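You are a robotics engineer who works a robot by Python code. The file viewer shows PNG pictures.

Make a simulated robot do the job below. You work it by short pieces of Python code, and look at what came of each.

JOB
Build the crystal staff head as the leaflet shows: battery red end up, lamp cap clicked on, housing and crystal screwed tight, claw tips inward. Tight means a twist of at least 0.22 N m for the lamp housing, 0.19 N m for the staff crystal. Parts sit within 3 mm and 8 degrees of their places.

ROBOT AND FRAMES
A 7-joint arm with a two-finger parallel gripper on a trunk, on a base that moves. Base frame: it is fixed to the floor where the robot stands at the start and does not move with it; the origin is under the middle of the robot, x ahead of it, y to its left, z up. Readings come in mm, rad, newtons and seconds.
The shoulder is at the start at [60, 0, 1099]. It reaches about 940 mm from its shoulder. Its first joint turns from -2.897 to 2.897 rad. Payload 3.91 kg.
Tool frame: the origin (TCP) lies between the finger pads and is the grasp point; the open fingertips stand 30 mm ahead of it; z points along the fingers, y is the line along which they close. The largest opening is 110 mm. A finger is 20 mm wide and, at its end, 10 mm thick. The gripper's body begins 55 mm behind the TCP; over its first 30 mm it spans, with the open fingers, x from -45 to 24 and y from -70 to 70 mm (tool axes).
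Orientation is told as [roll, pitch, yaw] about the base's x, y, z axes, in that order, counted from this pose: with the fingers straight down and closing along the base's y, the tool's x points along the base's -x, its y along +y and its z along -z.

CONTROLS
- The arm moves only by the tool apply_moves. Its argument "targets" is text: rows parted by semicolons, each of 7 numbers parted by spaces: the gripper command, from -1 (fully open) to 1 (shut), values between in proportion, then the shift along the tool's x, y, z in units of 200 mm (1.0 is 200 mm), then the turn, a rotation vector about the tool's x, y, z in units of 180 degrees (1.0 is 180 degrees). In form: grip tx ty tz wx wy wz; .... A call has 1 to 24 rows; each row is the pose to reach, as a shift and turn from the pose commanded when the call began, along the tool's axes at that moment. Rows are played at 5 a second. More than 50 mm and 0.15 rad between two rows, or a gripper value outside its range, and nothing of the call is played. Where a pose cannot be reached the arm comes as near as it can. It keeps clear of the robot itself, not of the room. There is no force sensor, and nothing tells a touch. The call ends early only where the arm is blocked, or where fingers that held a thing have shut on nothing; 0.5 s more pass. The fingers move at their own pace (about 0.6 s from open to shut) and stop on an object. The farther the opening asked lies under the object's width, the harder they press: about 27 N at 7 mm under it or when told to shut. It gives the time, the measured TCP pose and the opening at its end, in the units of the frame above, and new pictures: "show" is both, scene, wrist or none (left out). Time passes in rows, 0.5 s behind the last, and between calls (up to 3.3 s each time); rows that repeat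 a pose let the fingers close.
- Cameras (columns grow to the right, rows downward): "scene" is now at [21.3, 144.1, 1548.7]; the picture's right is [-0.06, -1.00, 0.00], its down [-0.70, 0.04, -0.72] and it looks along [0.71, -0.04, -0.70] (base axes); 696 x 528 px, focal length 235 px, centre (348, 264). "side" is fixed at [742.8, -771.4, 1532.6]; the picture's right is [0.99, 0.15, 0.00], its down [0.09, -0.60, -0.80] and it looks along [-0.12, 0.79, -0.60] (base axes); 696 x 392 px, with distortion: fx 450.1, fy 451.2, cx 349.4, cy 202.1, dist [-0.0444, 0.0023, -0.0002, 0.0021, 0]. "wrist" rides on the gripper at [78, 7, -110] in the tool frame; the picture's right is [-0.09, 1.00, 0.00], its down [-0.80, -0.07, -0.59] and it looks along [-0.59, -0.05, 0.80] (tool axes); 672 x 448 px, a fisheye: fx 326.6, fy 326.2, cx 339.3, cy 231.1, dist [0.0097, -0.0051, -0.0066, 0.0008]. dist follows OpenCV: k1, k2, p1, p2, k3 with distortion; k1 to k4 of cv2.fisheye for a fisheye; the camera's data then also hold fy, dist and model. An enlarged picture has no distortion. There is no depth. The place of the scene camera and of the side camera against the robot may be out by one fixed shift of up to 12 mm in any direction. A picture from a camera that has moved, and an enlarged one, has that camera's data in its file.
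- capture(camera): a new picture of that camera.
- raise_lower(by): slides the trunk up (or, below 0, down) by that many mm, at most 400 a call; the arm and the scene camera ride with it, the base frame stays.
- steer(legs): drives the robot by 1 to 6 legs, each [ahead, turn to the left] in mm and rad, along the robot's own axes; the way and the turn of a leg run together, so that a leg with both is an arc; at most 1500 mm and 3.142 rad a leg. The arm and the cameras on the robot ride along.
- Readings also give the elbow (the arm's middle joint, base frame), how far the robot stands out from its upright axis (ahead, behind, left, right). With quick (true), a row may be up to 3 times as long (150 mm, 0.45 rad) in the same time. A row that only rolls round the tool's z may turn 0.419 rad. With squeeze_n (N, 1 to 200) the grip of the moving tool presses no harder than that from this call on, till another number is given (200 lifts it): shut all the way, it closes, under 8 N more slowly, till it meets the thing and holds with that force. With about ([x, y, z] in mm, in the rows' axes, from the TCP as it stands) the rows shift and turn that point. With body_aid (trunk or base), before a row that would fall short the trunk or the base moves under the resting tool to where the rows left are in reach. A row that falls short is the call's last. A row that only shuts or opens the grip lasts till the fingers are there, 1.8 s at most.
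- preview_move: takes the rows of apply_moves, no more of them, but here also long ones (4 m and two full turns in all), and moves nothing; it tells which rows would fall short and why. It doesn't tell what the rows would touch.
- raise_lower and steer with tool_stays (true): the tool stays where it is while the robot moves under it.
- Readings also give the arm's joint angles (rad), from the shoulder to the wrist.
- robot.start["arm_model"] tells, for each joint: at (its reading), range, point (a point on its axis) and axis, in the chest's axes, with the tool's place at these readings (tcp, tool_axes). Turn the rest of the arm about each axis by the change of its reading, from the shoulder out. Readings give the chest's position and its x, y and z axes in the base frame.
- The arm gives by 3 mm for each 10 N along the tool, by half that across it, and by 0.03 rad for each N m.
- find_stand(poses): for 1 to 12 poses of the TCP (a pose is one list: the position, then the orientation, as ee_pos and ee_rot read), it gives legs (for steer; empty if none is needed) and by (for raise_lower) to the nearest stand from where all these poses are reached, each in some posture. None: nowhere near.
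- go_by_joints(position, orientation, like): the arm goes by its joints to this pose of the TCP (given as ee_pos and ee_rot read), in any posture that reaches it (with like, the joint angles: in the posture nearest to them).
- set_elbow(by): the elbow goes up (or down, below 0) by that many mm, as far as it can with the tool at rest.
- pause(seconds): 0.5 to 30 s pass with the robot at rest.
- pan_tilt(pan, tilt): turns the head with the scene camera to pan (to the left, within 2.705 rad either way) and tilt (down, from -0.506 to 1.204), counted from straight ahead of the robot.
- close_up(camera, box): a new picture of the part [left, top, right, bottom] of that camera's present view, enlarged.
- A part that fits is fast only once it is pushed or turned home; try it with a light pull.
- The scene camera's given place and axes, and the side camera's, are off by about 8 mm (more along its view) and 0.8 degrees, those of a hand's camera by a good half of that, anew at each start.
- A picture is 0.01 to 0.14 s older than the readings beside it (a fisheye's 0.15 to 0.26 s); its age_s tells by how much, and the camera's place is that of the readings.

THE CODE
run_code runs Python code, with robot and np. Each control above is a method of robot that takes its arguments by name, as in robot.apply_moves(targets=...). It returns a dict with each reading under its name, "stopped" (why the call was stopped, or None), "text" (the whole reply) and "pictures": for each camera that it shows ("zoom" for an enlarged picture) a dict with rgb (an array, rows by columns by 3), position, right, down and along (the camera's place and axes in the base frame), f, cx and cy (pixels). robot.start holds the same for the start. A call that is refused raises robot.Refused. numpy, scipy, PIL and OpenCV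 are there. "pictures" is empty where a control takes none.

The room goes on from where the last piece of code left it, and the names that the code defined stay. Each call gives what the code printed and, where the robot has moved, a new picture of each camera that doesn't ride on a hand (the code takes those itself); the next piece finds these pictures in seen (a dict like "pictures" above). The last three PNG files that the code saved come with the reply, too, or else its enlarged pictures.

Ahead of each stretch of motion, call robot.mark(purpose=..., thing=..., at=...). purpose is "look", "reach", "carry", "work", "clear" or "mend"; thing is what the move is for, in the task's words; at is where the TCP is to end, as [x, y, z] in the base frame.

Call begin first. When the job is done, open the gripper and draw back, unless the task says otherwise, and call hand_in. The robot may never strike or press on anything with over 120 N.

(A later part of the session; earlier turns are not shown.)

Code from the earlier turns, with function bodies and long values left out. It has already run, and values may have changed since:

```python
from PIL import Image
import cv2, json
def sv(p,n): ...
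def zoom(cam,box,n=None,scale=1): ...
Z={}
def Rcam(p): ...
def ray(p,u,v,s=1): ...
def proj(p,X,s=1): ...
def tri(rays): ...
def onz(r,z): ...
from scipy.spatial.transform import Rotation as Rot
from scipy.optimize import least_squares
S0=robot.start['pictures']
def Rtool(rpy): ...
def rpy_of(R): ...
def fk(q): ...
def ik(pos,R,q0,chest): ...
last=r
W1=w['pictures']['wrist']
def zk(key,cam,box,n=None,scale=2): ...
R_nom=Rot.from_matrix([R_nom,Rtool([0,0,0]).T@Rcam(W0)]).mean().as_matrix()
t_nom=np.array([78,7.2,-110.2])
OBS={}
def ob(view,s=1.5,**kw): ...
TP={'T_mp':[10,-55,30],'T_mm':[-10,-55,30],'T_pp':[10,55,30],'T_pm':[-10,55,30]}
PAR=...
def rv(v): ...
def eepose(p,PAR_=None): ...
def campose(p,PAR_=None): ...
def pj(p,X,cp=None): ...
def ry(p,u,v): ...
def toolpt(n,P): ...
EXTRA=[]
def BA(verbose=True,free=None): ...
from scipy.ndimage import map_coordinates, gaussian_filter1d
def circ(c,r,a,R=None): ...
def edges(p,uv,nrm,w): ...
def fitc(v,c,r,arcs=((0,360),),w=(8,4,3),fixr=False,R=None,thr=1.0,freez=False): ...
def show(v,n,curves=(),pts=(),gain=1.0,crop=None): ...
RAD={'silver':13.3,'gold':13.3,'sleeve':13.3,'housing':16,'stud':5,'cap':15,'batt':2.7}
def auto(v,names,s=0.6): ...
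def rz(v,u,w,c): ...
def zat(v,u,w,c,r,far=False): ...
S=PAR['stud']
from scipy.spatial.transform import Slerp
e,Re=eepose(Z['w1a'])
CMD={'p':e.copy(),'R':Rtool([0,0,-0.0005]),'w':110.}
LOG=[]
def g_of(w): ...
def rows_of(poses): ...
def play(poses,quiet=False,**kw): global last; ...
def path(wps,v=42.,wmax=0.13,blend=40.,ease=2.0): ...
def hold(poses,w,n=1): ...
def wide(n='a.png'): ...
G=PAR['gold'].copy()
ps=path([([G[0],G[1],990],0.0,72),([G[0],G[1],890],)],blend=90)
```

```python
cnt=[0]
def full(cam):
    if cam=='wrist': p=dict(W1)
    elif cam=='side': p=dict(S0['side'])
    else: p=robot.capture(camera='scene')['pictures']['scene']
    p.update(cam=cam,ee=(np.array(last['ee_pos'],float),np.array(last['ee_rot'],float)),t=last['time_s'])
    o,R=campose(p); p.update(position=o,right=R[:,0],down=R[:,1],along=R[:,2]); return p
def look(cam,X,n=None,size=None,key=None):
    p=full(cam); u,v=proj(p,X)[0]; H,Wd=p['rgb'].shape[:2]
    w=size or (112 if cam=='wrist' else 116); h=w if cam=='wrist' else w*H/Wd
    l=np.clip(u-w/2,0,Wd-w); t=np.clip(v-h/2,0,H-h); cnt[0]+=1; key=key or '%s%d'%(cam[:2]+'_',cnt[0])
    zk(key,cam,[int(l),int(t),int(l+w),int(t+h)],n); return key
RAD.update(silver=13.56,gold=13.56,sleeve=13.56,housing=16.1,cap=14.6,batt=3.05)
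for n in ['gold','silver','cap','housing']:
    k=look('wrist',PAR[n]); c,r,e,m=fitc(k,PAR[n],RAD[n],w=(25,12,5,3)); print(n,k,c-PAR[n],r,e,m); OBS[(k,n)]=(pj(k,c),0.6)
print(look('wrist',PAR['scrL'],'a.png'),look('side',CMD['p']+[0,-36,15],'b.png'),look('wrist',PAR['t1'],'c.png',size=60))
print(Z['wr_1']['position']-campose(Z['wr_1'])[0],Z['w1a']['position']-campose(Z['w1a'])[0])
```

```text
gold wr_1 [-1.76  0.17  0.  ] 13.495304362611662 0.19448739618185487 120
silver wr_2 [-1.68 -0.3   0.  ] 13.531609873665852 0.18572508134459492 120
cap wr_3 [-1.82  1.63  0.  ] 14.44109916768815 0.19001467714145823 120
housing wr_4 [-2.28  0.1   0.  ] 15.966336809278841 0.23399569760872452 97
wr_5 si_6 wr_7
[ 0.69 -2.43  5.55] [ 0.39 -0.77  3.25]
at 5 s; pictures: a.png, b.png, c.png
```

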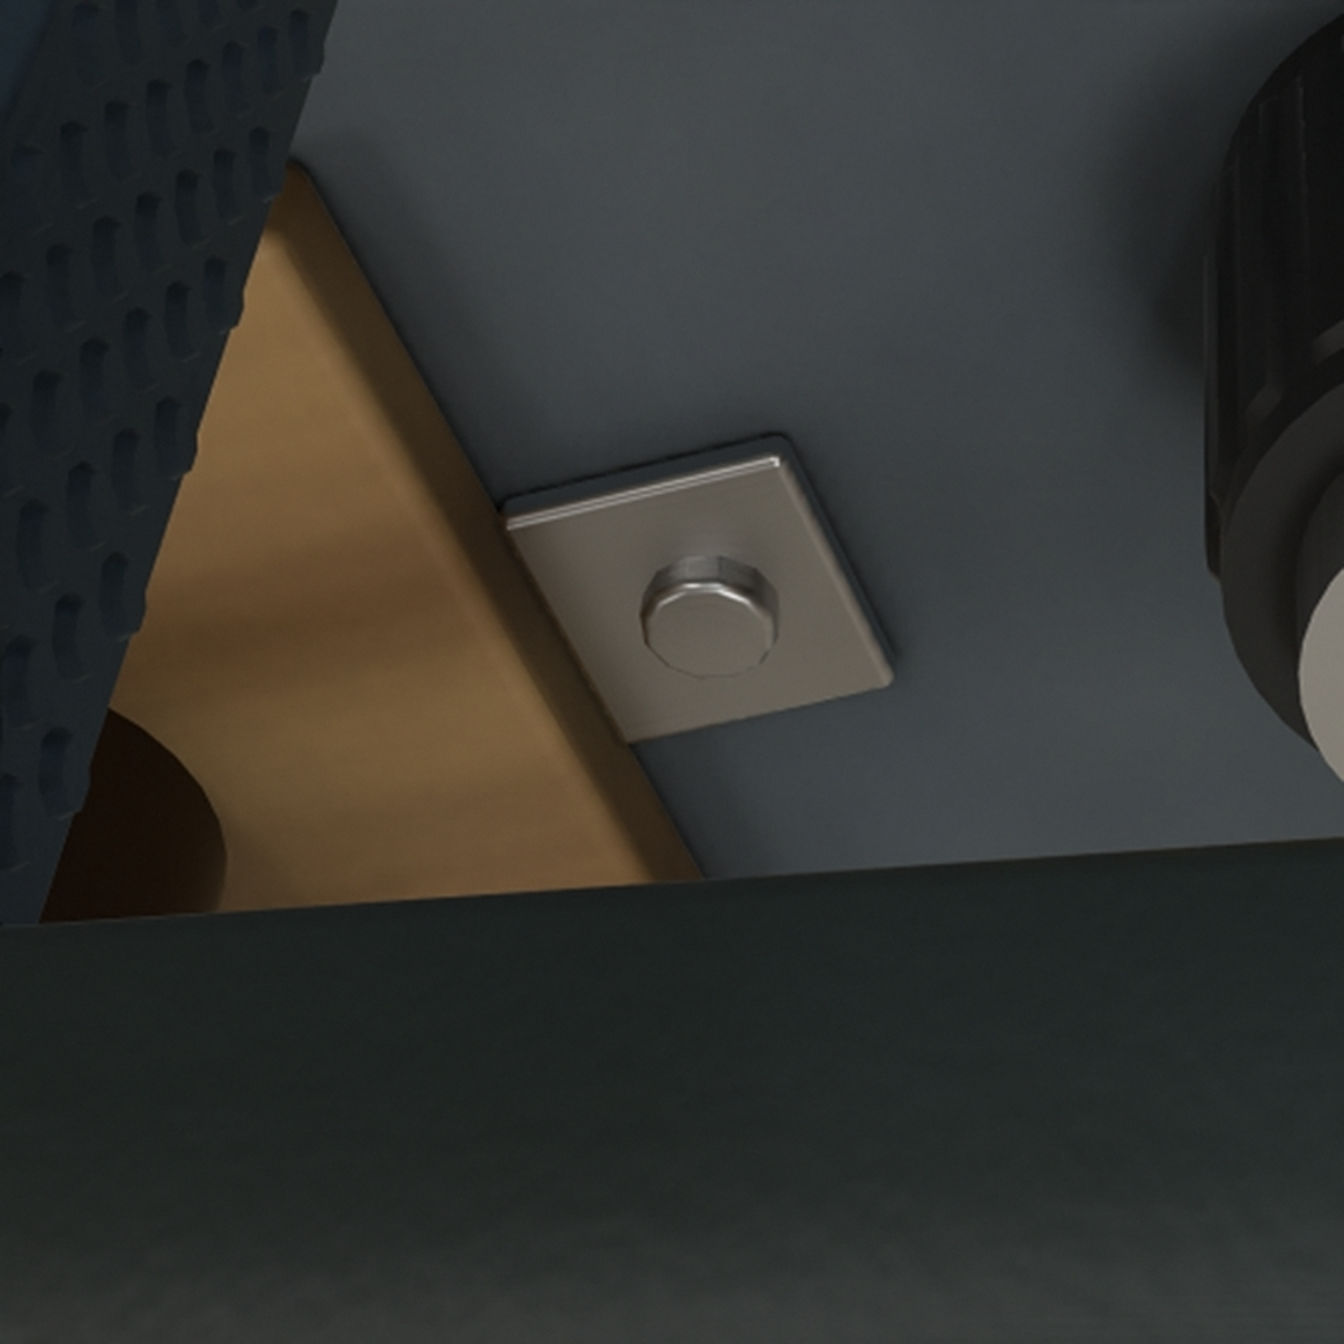

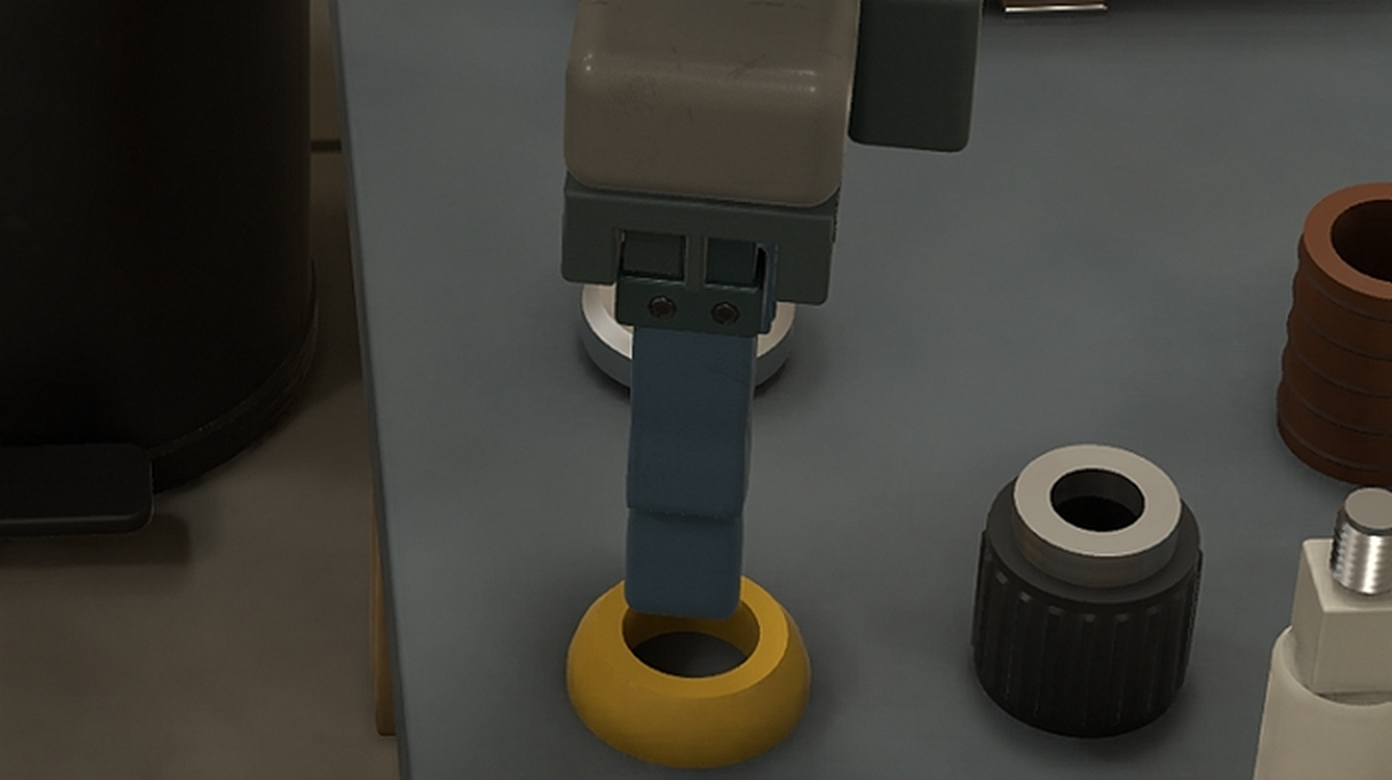

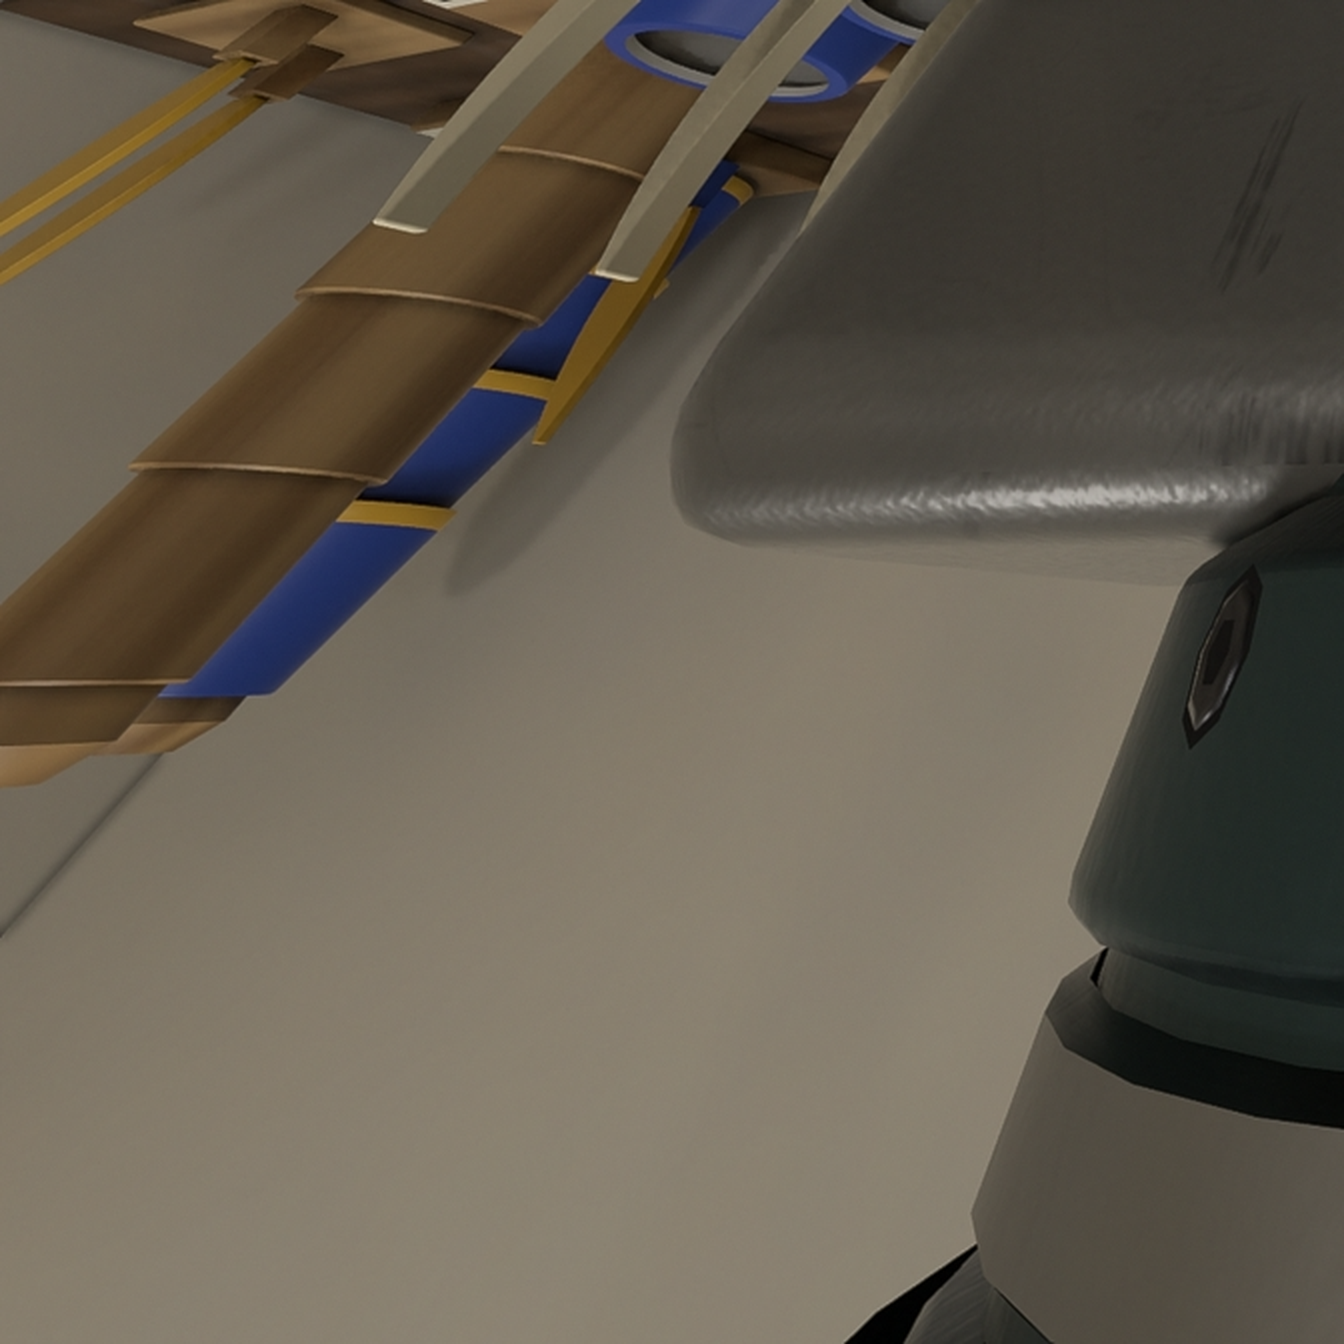

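```python
for k in Z: Z[k].setdefault('w',110. if Z[k]['t']<3 else 71.7)
_zk=zk
def zk(key,cam,box,n=None,scale=2):
    p=_zk(key,cam,box,n,scale); p['w']=last['gripper_width']; return p
def toolpt(n,P,w=110.):
    dw=np.array([0,(w-110)/2,0])
    if n in TP: return np.sign(TP[n])*(P['fw']+dw)
    if n in ('T_s1','T_s2','T_s3','T_s4'): return (P['screw']+dw)*{'T_s1':[1,-1,1],'T_s2':[-1,-1,1],'T_s3':[1,1,1],'T_s4':[-1,1,1]}[n]
    return P[n]
def camread(t):
    for p in Z.values():
        if p['t']==t and p['cam']=='wrist':
            Re=Rtool(p['ee'][1]); return np.r_[np.array(p['position'])-Re@t_nom-p['ee'][0],1000*Rot.from_matrix(Rcam(p)@(Re@R_nom).T).as_rotvec()]
def BA(verbose=True,free=None):
    for (v,n) in OBS:
        p=Z[v]
        if p['cam']=='wrist' or n.startswith('T_'): PAR.setdefault(('ee',p['t']),np.zeros(6))
        if p['cam']=='scene': PAR.setdefault(('sc',p['t']),np.zeros(6))
    for n in set(n for v,n in OBS):
        if not n.startswith('T_') and n not in PAR:
            PAR[n]=tri([ry(v,*OBS[(v,m)][0]) for v,m in OBS if m==n])[0]
    keys=list(PAR) if free is None else free; sz=np.cumsum([0]+[len(PAR[k]) for k in keys])
    views={}
    for (v,n),(uv,s) in OBS.items(): views.setdefault(v,[]).append((n,uv,s))
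    CR={k:camread(k[1]) for k in PAR if isinstance(k,tuple) and k[0]=='ee'}
    def unpack(x): P=dict(PAR); P.update({k:x[sz[i]:sz[i+1]] for i,k in enumerate(keys)}); return P
    dep={v:[Z[v]['cam'],('ee',Z[v]['t']),('sc',Z[v]['t']),'fw','screw']+[n for n,_,_ in views[v]] for v in views}
    dep={v:[k for k in d if k in PAR] for v,d in dep.items()}; cache={}
    def vres(P,v):
        h=(v,b''.join(P[k].tobytes() for k in dep[v]))
        if h in cache: return cache[h]
        p=Z[v]; L=views[v]; cp=campose(p,P)
        if any(n.startswith('T_') for n,_,_ in L): e,Re=eepose(p,P)
        X=np.array([e+Re@toolpt(n,P,p['w']) if n.startswith('T_') else P[n] for n,_,_ in L])
        cache[h]=(pj(p,X,cp)-np.array([uv for _,uv,_ in L]))/np.array([[s] for _,_,s in L]); return cache[h]
    def f(x):
        P=unpack(x); r=[vres(P,v).ravel() for v in views]
        r+=[P['side']/12,P['scene']/12,P['wrist']/[4,4,4,7,7,7],(P['fw']-[10,55,30])/[.5,.3,.4]]
        for k in P:
            if isinstance(k,tuple):
                r.append(P[k]/([.7,.7,.7,1.5,1.5,1.5] if k[0]=='ee' else 1.5))
                if CR.get(k) is not None: r.append((P[k]-CR[k])/[1,1,1,1.5,1.5,1.5])
        for g in EXTRA: r.append(np.atleast_1d(g(P)))
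        return np.concatenate(r)
    s=least_squares(f,np.concatenate([PAR[k] for k in keys]),loss='soft_l1',f_scale=2.0,x_scale='jac',max_nfev=25)
    PAR.update(unpack(s.x)); C=np.linalg.pinv(s.jac.T@s.jac); sd=np.sqrt(np.diag(C))
    for v in views:
        for (n,_,sg),e in zip(views[v],vres(PAR,v)):
            if np.abs(e).max()>3: print('  res',v,n,e*sg)
    print('cost',round(s.cost,1),len(s.fun),len(s.x))
    for i,k in enumerate(keys):
        if verbose is True or (verbose and k in verbose): print(k,PAR[k],'+-',sd[sz[i]:sz[i+1]])
ob('wr_5',3,scrL=(709,630),tabL1=(783,455),tabL2=(892,683)); ob('si_6',T_s1=(661,307),T_s2=(724,314)); ob('wr_7',3,t1=(399,228),t2=(616,276))
BA(['side','scene','wrist','stud','gold','silver','sleeve','housing','cap','batt','tabL1','fw','screw',('ee',0.0),('ee',2.4),('ee',5.0)])
print(camread(2.4),camread(5.0))
```

```text
cost 25.4 268 123
side [-4.71  7.43  3.7  -6.47  7.37  5.28] +- [1.16 1.21 1.41 1.28 1.35 1.33]
scene [-12.15  -7.83  -2.75  -9.4   -5.15  -7.97] +- [1.61 1.77 1.78 1.81 1.82 1.57]
wrist [-0.49  1.84  3.47 -0.83  2.34  5.37] +- [0.31 0.28 0.6  1.71 1.59 1.04]
screw [  5.5   71.99 -49.09] +- [0.08 0.5  0.68]
fw [ 9.69 55.95 29.97] +- [0.08 0.18 0.4 ]
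('ee', 2.4) [-0.3   0.26 -0.02  0.99 -0.16  0.78] +- [0.48 0.44 0.44 0.83 0.91 0.78]
('ee', 0.0) [ 0.25 -0.02 -0.37 -0.3   0.06  0.12] +- [0.63 0.62 0.61 1.41 1.48 1.46]
tabL1 [791.04 -36.18 801.02] +- [0.69 0.57 0.88]
silver [690.05 104.25 812.64] +- [0.66 0.66 0.91]
cap [ 714.29 -148.51  813.68] +- [0.56 0.48 0.8 ]
gold [699.82   0.79 812.59] +- [0.6  0.54 0.84]
batt [ 929.94 -138.99  832.7 ] +- [0.81 0.62 0.87]
stud [815.43 -99.2  949.58] +- [0.61 0.51 0.73]
sleeve [834.08  97.63 848.7 ] +- [0.78 0.67 0.89]
housing [776.2   16.7  842.64] +- [0.66 0.56 0.83]
('ee', 5.0) [ 0.75 -0.28  0.77 -0.47 -0.53  0.12] +- [0.5  0.52 0.55 0.85 0.9  0.79]
[ 0.59  0.72 -0.3   0.08 -1.01  1.14] [ 1.1  -0.83  1.76 -0.74 -0.73  0.32]
at 5 s; pictures: none, as the robot has not moved
```

```python
play(hold(path([([700.5,2.0,830.0],0.002,62)],v=25),0))
def tool(p=None):
    if p is None: p={'ee':(np.array(last['ee_pos'],float),np.array(last['ee_rot'],float)),'t':last['time_s']}
    return eepose(p)
k=look('wrist',PAR['gold'],'a.png',size=170); print(k,fitc(k,PAR['gold'],13.56,w=(25,12,5,3)))
print(look('side',PAR['gold']+[0,0,20],'b.png'))
```

```text
t 7.5 ee [700.5, 1.3, 830.6] [-0.003, -0.001, 0.002] err [ 0.  -0.7  0.6] [-3.   -1.01 -0.  ] w 45.5 q [-0.072, 0.632, -0.065, 2.457, 0.595, 0.063, -0.578] trunk [-544.0, 66.0]
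wr_8 (array([699.08,   1.19, 812.59]), np.float64(13.649391201722773), 0.1354742948100944, 120)
si_9
at 8 s; pictures: scene, side, a.png, b.png
```

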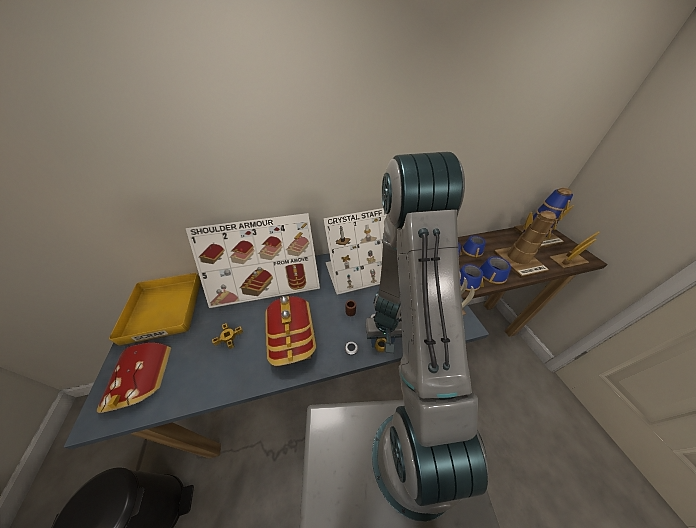

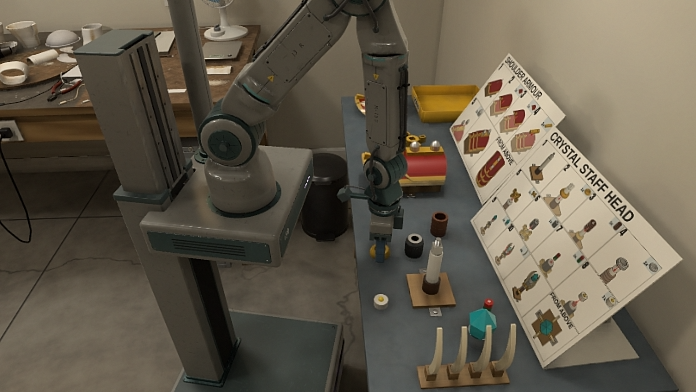

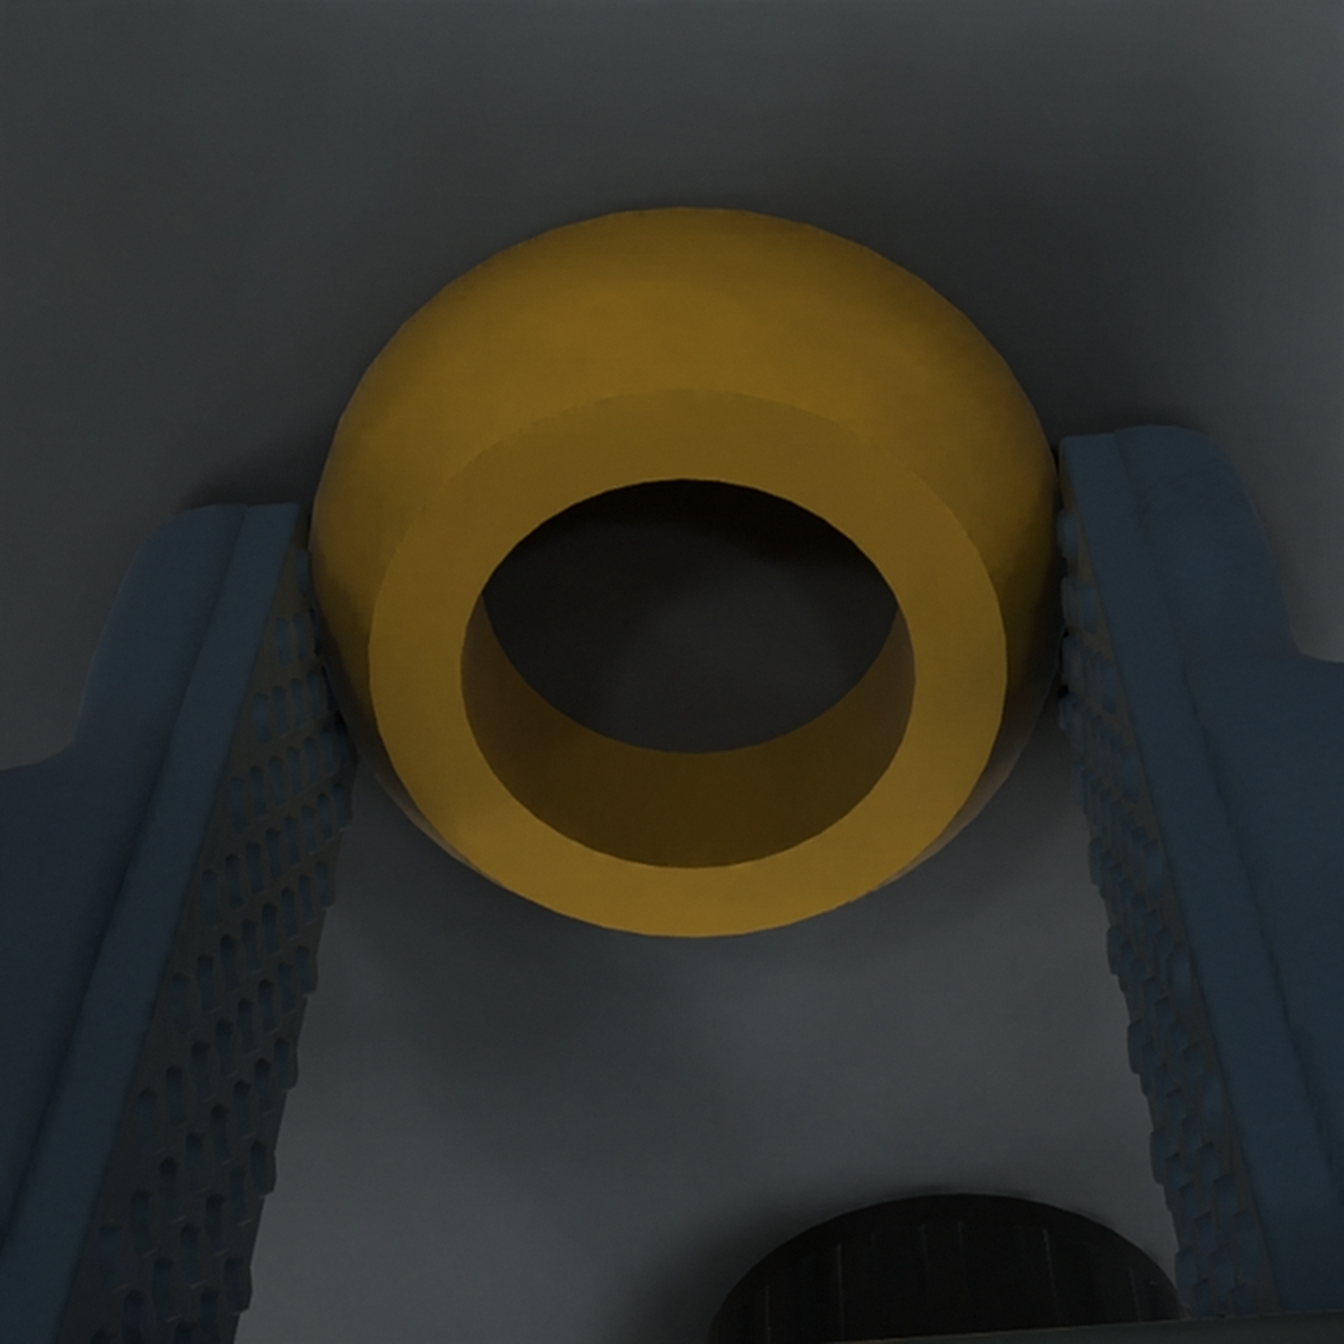

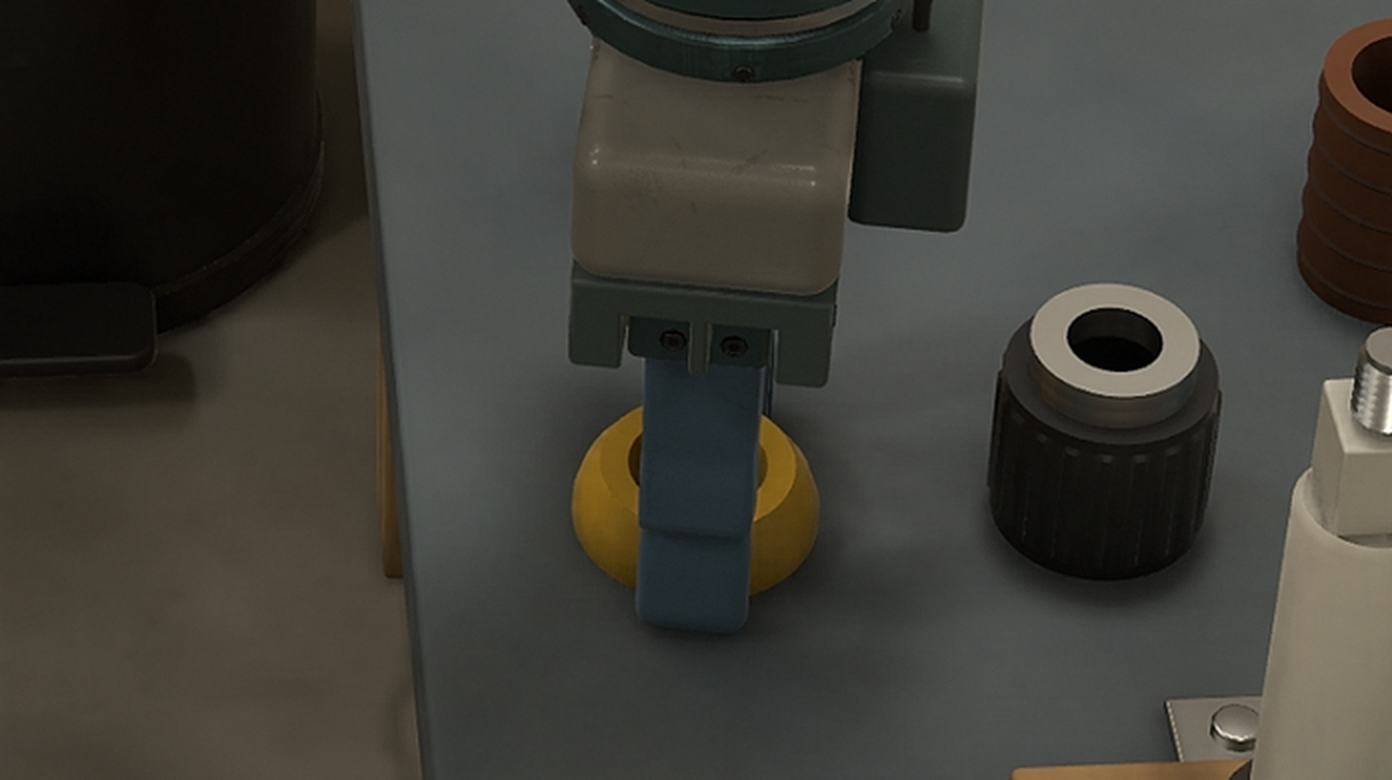

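```python
def tfit(k,ct,r,arcs=((0,360),),w=(20,10,5,3),**kw):
    "circle of known radius, square to tool z; centre in tool frame"
    p=Z[k]; e,Re=eepose(p); o,_=campose(p)
    c,rr,er,m=fitc(k,e+Re@np.array(ct,float),r,arcs=arcs,w=w,R=Re,**kw)
    c2=o+(c-o)*r/rr; print(k,'at given depth',Re.T@(c-e),'r %.3f'%rr,'by size',Re.T@(c2-e),'err %.2f'%er,m); return Re.T@(c2-e)
gt=tfit('wr_8',[0,0,18],13.56)
k=look('wrist',PAR['silver']); c,r,e,m=fitc(k,PAR['silver'],13.56,w=(25,12,5,3)); print(c,r,e,m)
if e<0.4: OBS[(k,'silver')]=(pj(k,c),0.8)
k=look('wrist',PAR['cap']); c,r,e,m=fitc(k,PAR['cap'],14.6,w=(25,12,5,3)); print(c,r,e,m)
if e<0.4: OBS[(k,'cap')]=(pj(k,c),0.8)
ob('si_9',T_s1=(673,340),T_s2=(734,346))
S=PAR['stud'].copy(); OFF=np.array([0.7,1.2,-0.4])
robot.mark(purpose="carry",thing="gold ring",at=[S[0],S[1],900])
play(path([([712,-8,1010],),([S[0]+OFF[0],S[1]+OFF[1],1020],),(S+OFF+[0,0,21],)],blend=[60,25]))
k=look('wrist',S,'a.png',size=130); tfit(k,[0,0,18],13.56); print(look('side',S+[0,0,-5],'b.png')); wide('c.png');
```

```text
wr_8 at given depth [ 1.44 -0.05 18.  ] r 13.644 by size [ 1.91  0.01 17.23] err 0.21 120
[690.24 102.86 812.64] 13.601494602833144 0.19857551142310736 120
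[ 714.58 -151.23  813.68] 14.63009177661248 0.23647373607709313 120
t 10.0 ee [814.8, -98.8, 970.2] [-0.001, -0.001, 0.002] err [-1.33 -0.8   0.02] [-1. -1. -0.] w 45.5 q [-0.251, 0.492, -0.578, 2.054, 0.407, 0.705, -0.588] trunk [-544.0, 66.0]
wr_12 at given depth [ 0.61 -0.19 18.  ] r 12.831 by size [-3.75 -0.71 25.09] err 1.06 48
si_13
at 10 s; pictures: scene, side, a.png, b.png, c.png
```

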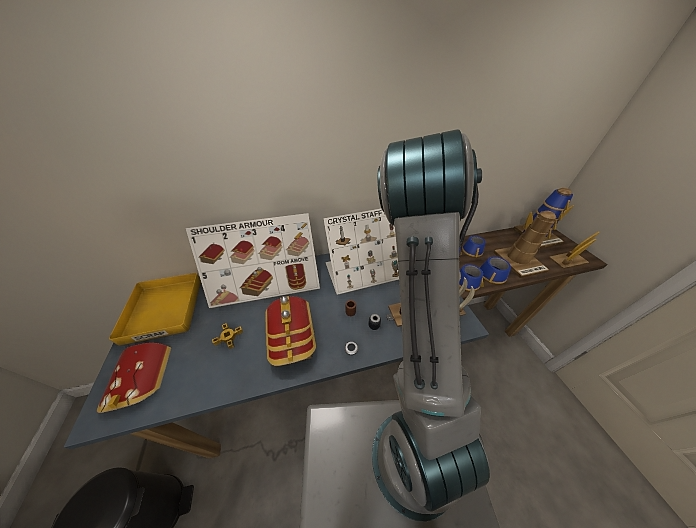

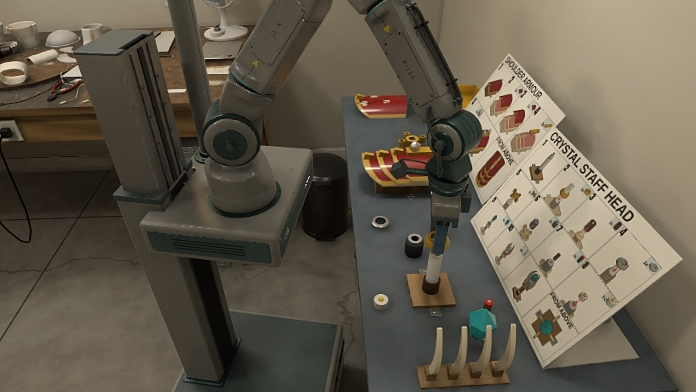

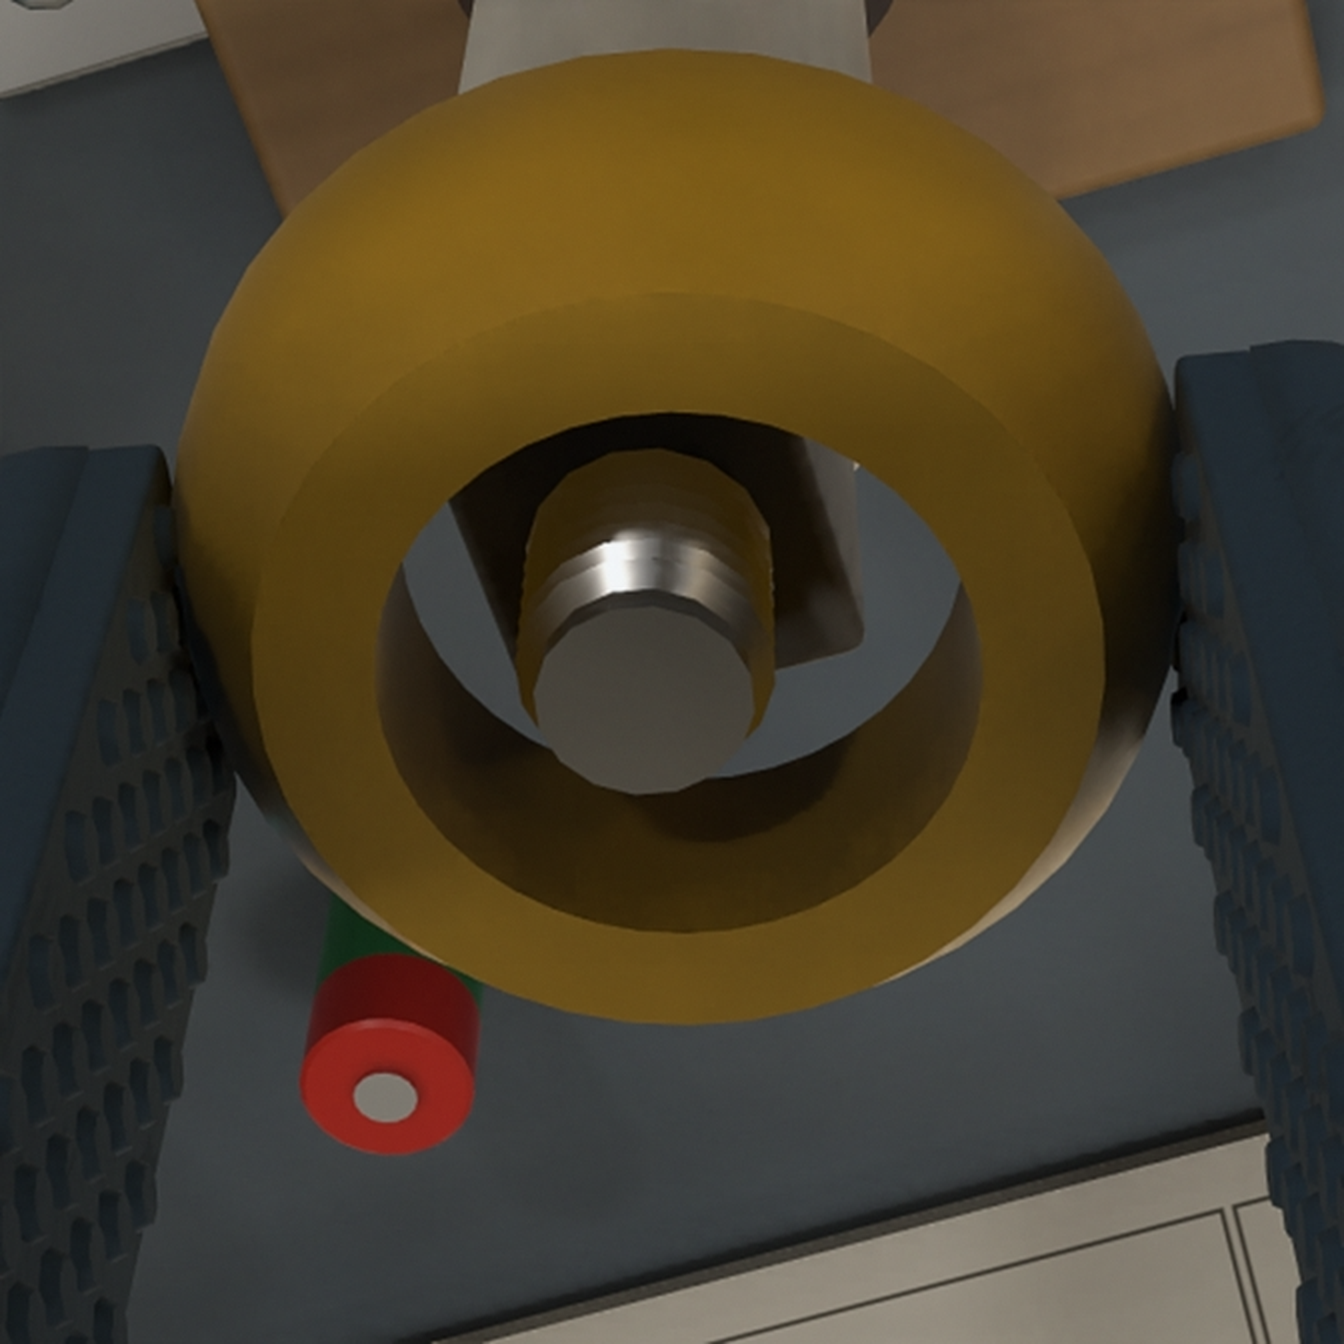

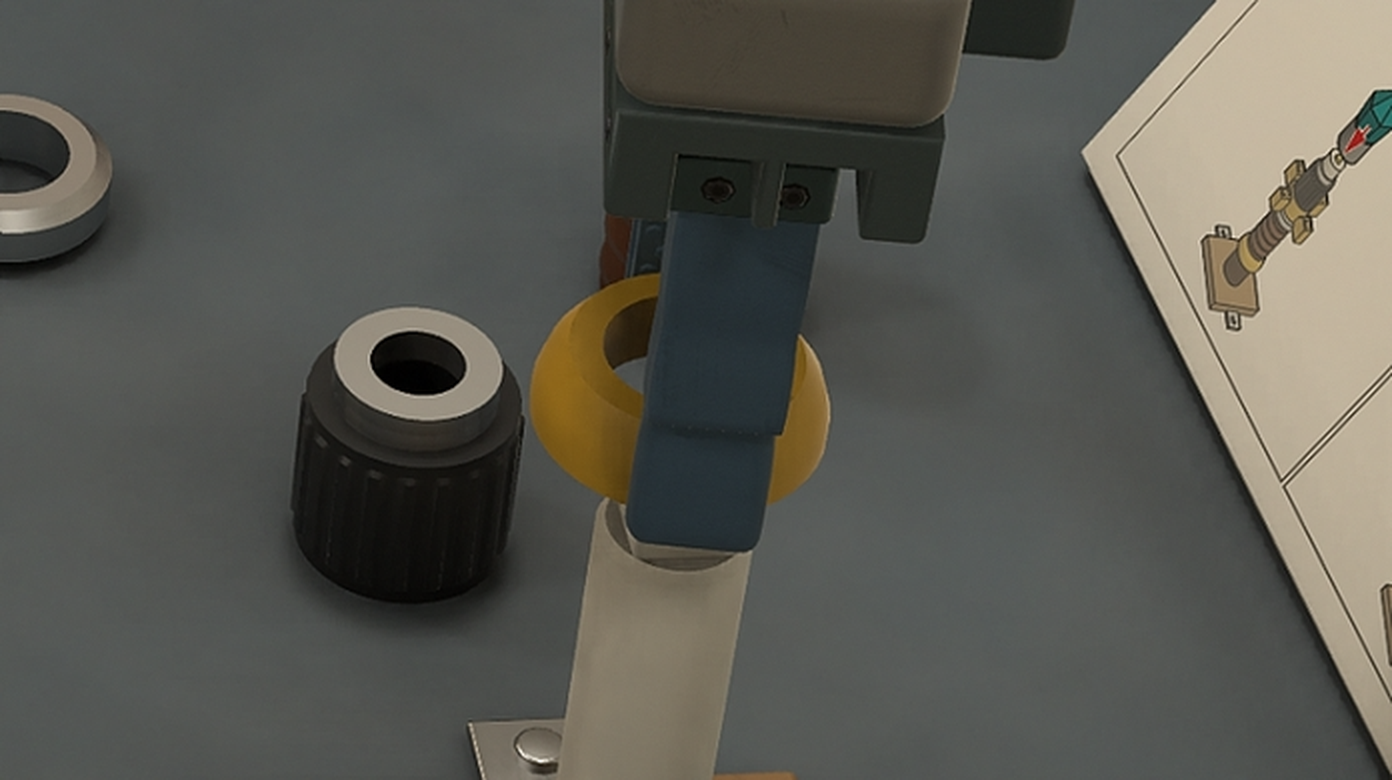

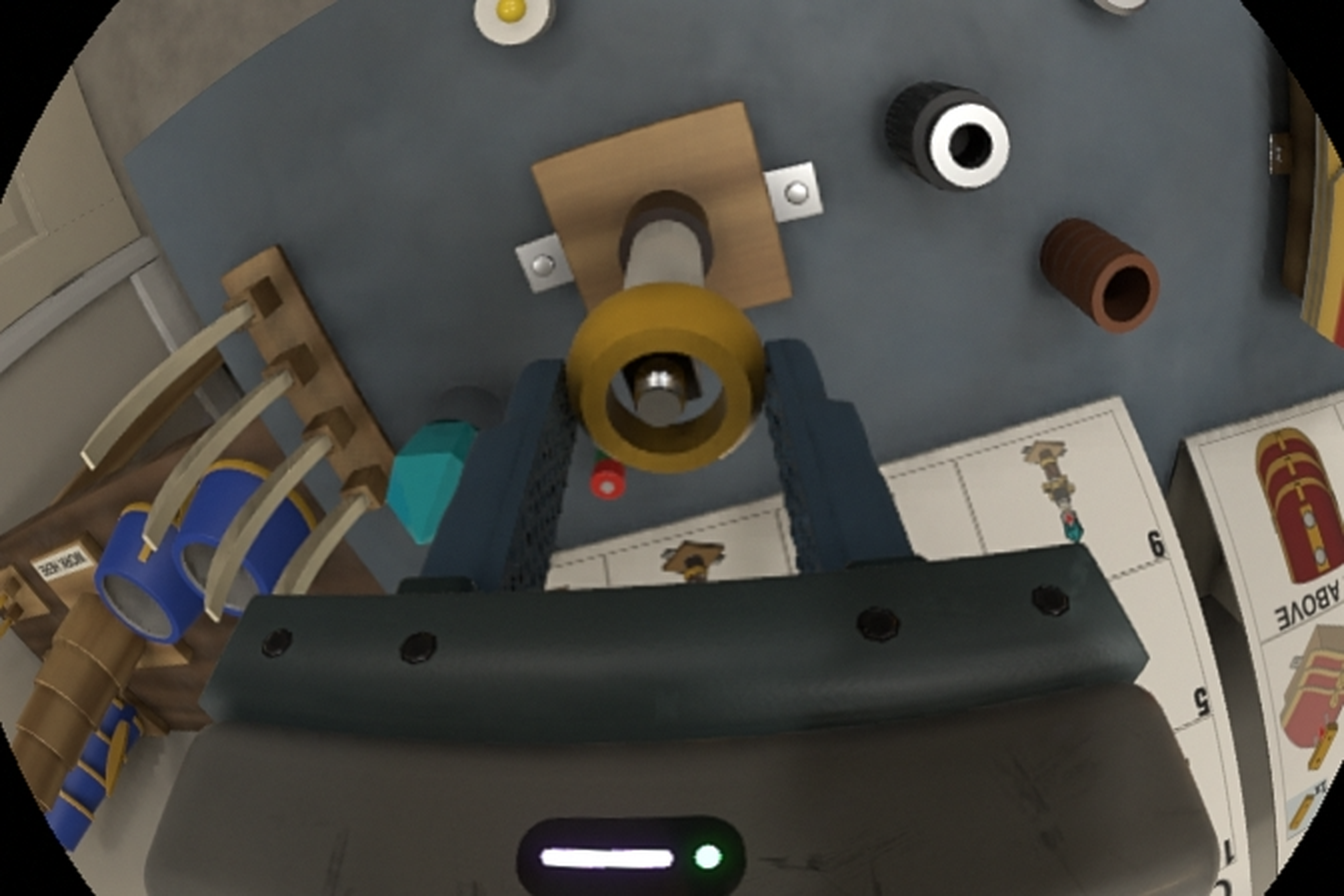

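```python
def addc(k,n,uv=None,s=0.8,w=(25,12,5,3),thr=0.4,**kw):
    c0=PAR[n] if uv is None else onz(ry(k,*uv),PAR[n][2])
    c,r,e,m=fitc(k,c0,RAD[n],w=w if uv is None else (8,4,3),thr=thr,**kw); ok=e<0.8 and abs(r/RAD[n]-1)<0.04
    print(k,n,c-PAR[n],'r %.3f e %.2f'%(r,e),m,ok)
    if ok: OBS[(k,n)]=(pj(k,c),s)
addc('wr_12','stud',(645,698)); addc('wr_12','batt',(385,1097))
for n in ['housing','sleeve']: addc(look('wrist',PAR[n]),n)
ob('si_13',T_s1=(717,189),T_s2=(793,196))
BA(['side','wrist','stud','fw',('ee',10.0),('ee',7.5),('ee',5.0)])
print(look('wrist',(PAR['scrL']+PAR['scrR'])/2,'a.png',size=170), look('wrist',(PAR['t2']+PAR['crys'])/2,'b.png',size=200))
tfit('wr_12',[1.9,0,17.3],13.56,w=(10,5,3),thr=0.3); tfit('wr_12',[1.9,0,17.3],19.06,w=(10,5,3),thr=0.2)
e,Re=tool(); print(e,Re.T@(PAR['stud']-e), e-CMD['p'])
```

```text
wr_12 stud [ 0.18 -1.54  0.  ] r 5.050 e 0.43 120 True
wr_12 batt [-0.02 -1.47  0.  ] r 3.055 e 0.14 120 True
wr_14 housing [-0.55 -0.66  0.  ] r 16.134 e 0.17 120 True
wr_15 sleeve [-0.26 -0.33  0.  ] r 13.598 e 0.11 120 True
cost 35.9 312 135
side [-4.95  7.99  3.32 -6.71  7.6   5.37] +- [1.05 1.07 1.2  1.09 1.18 1.18]
wrist [-0.65  1.8   4.01 -1.71  2.3   5.67] +- [0.22 0.23 0.55 1.37 1.3  0.99]
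fw [ 9.66 55.76 29.96] +- [0.08 0.15 0.4 ]
stud [815.28 -99.82 949.99] +- [0.38 0.37 0.57]
('ee', 5.0) [ 0.7  -1.03  1.42 -0.51 -0.31  0.29] +- [0.32 0.39 0.36 0.78 0.85 0.64]
('ee', 7.5) [0.14 1.09 0.15 0.15 0.11 0.4 ] +- [0.34 0.42 0.39 0.9  1.03 0.75]
('ee', 10.0) [ 0.1   0.9  -0.29 -1.99 -1.22 -0.41] +- [0.35 0.37 0.35 0.79 0.82 0.71]
wr_16 wr_17
wr_12 at given depth [ 1.93 -0.01 17.3 ] r 13.510 by size [ 1.65 -0.05 17.76] err 0.36 120
wr_12 at given depth [ 1.92 -0.02 17.3 ] r 18.939 by size [ 1.44 -0.08 18.09] err 0.48 119
[814.9  -97.9  969.91] [-0.34 -1.87 19.94] [-1.23  0.1  -0.27]
at 10 s; pictures: a.png, b.png
```

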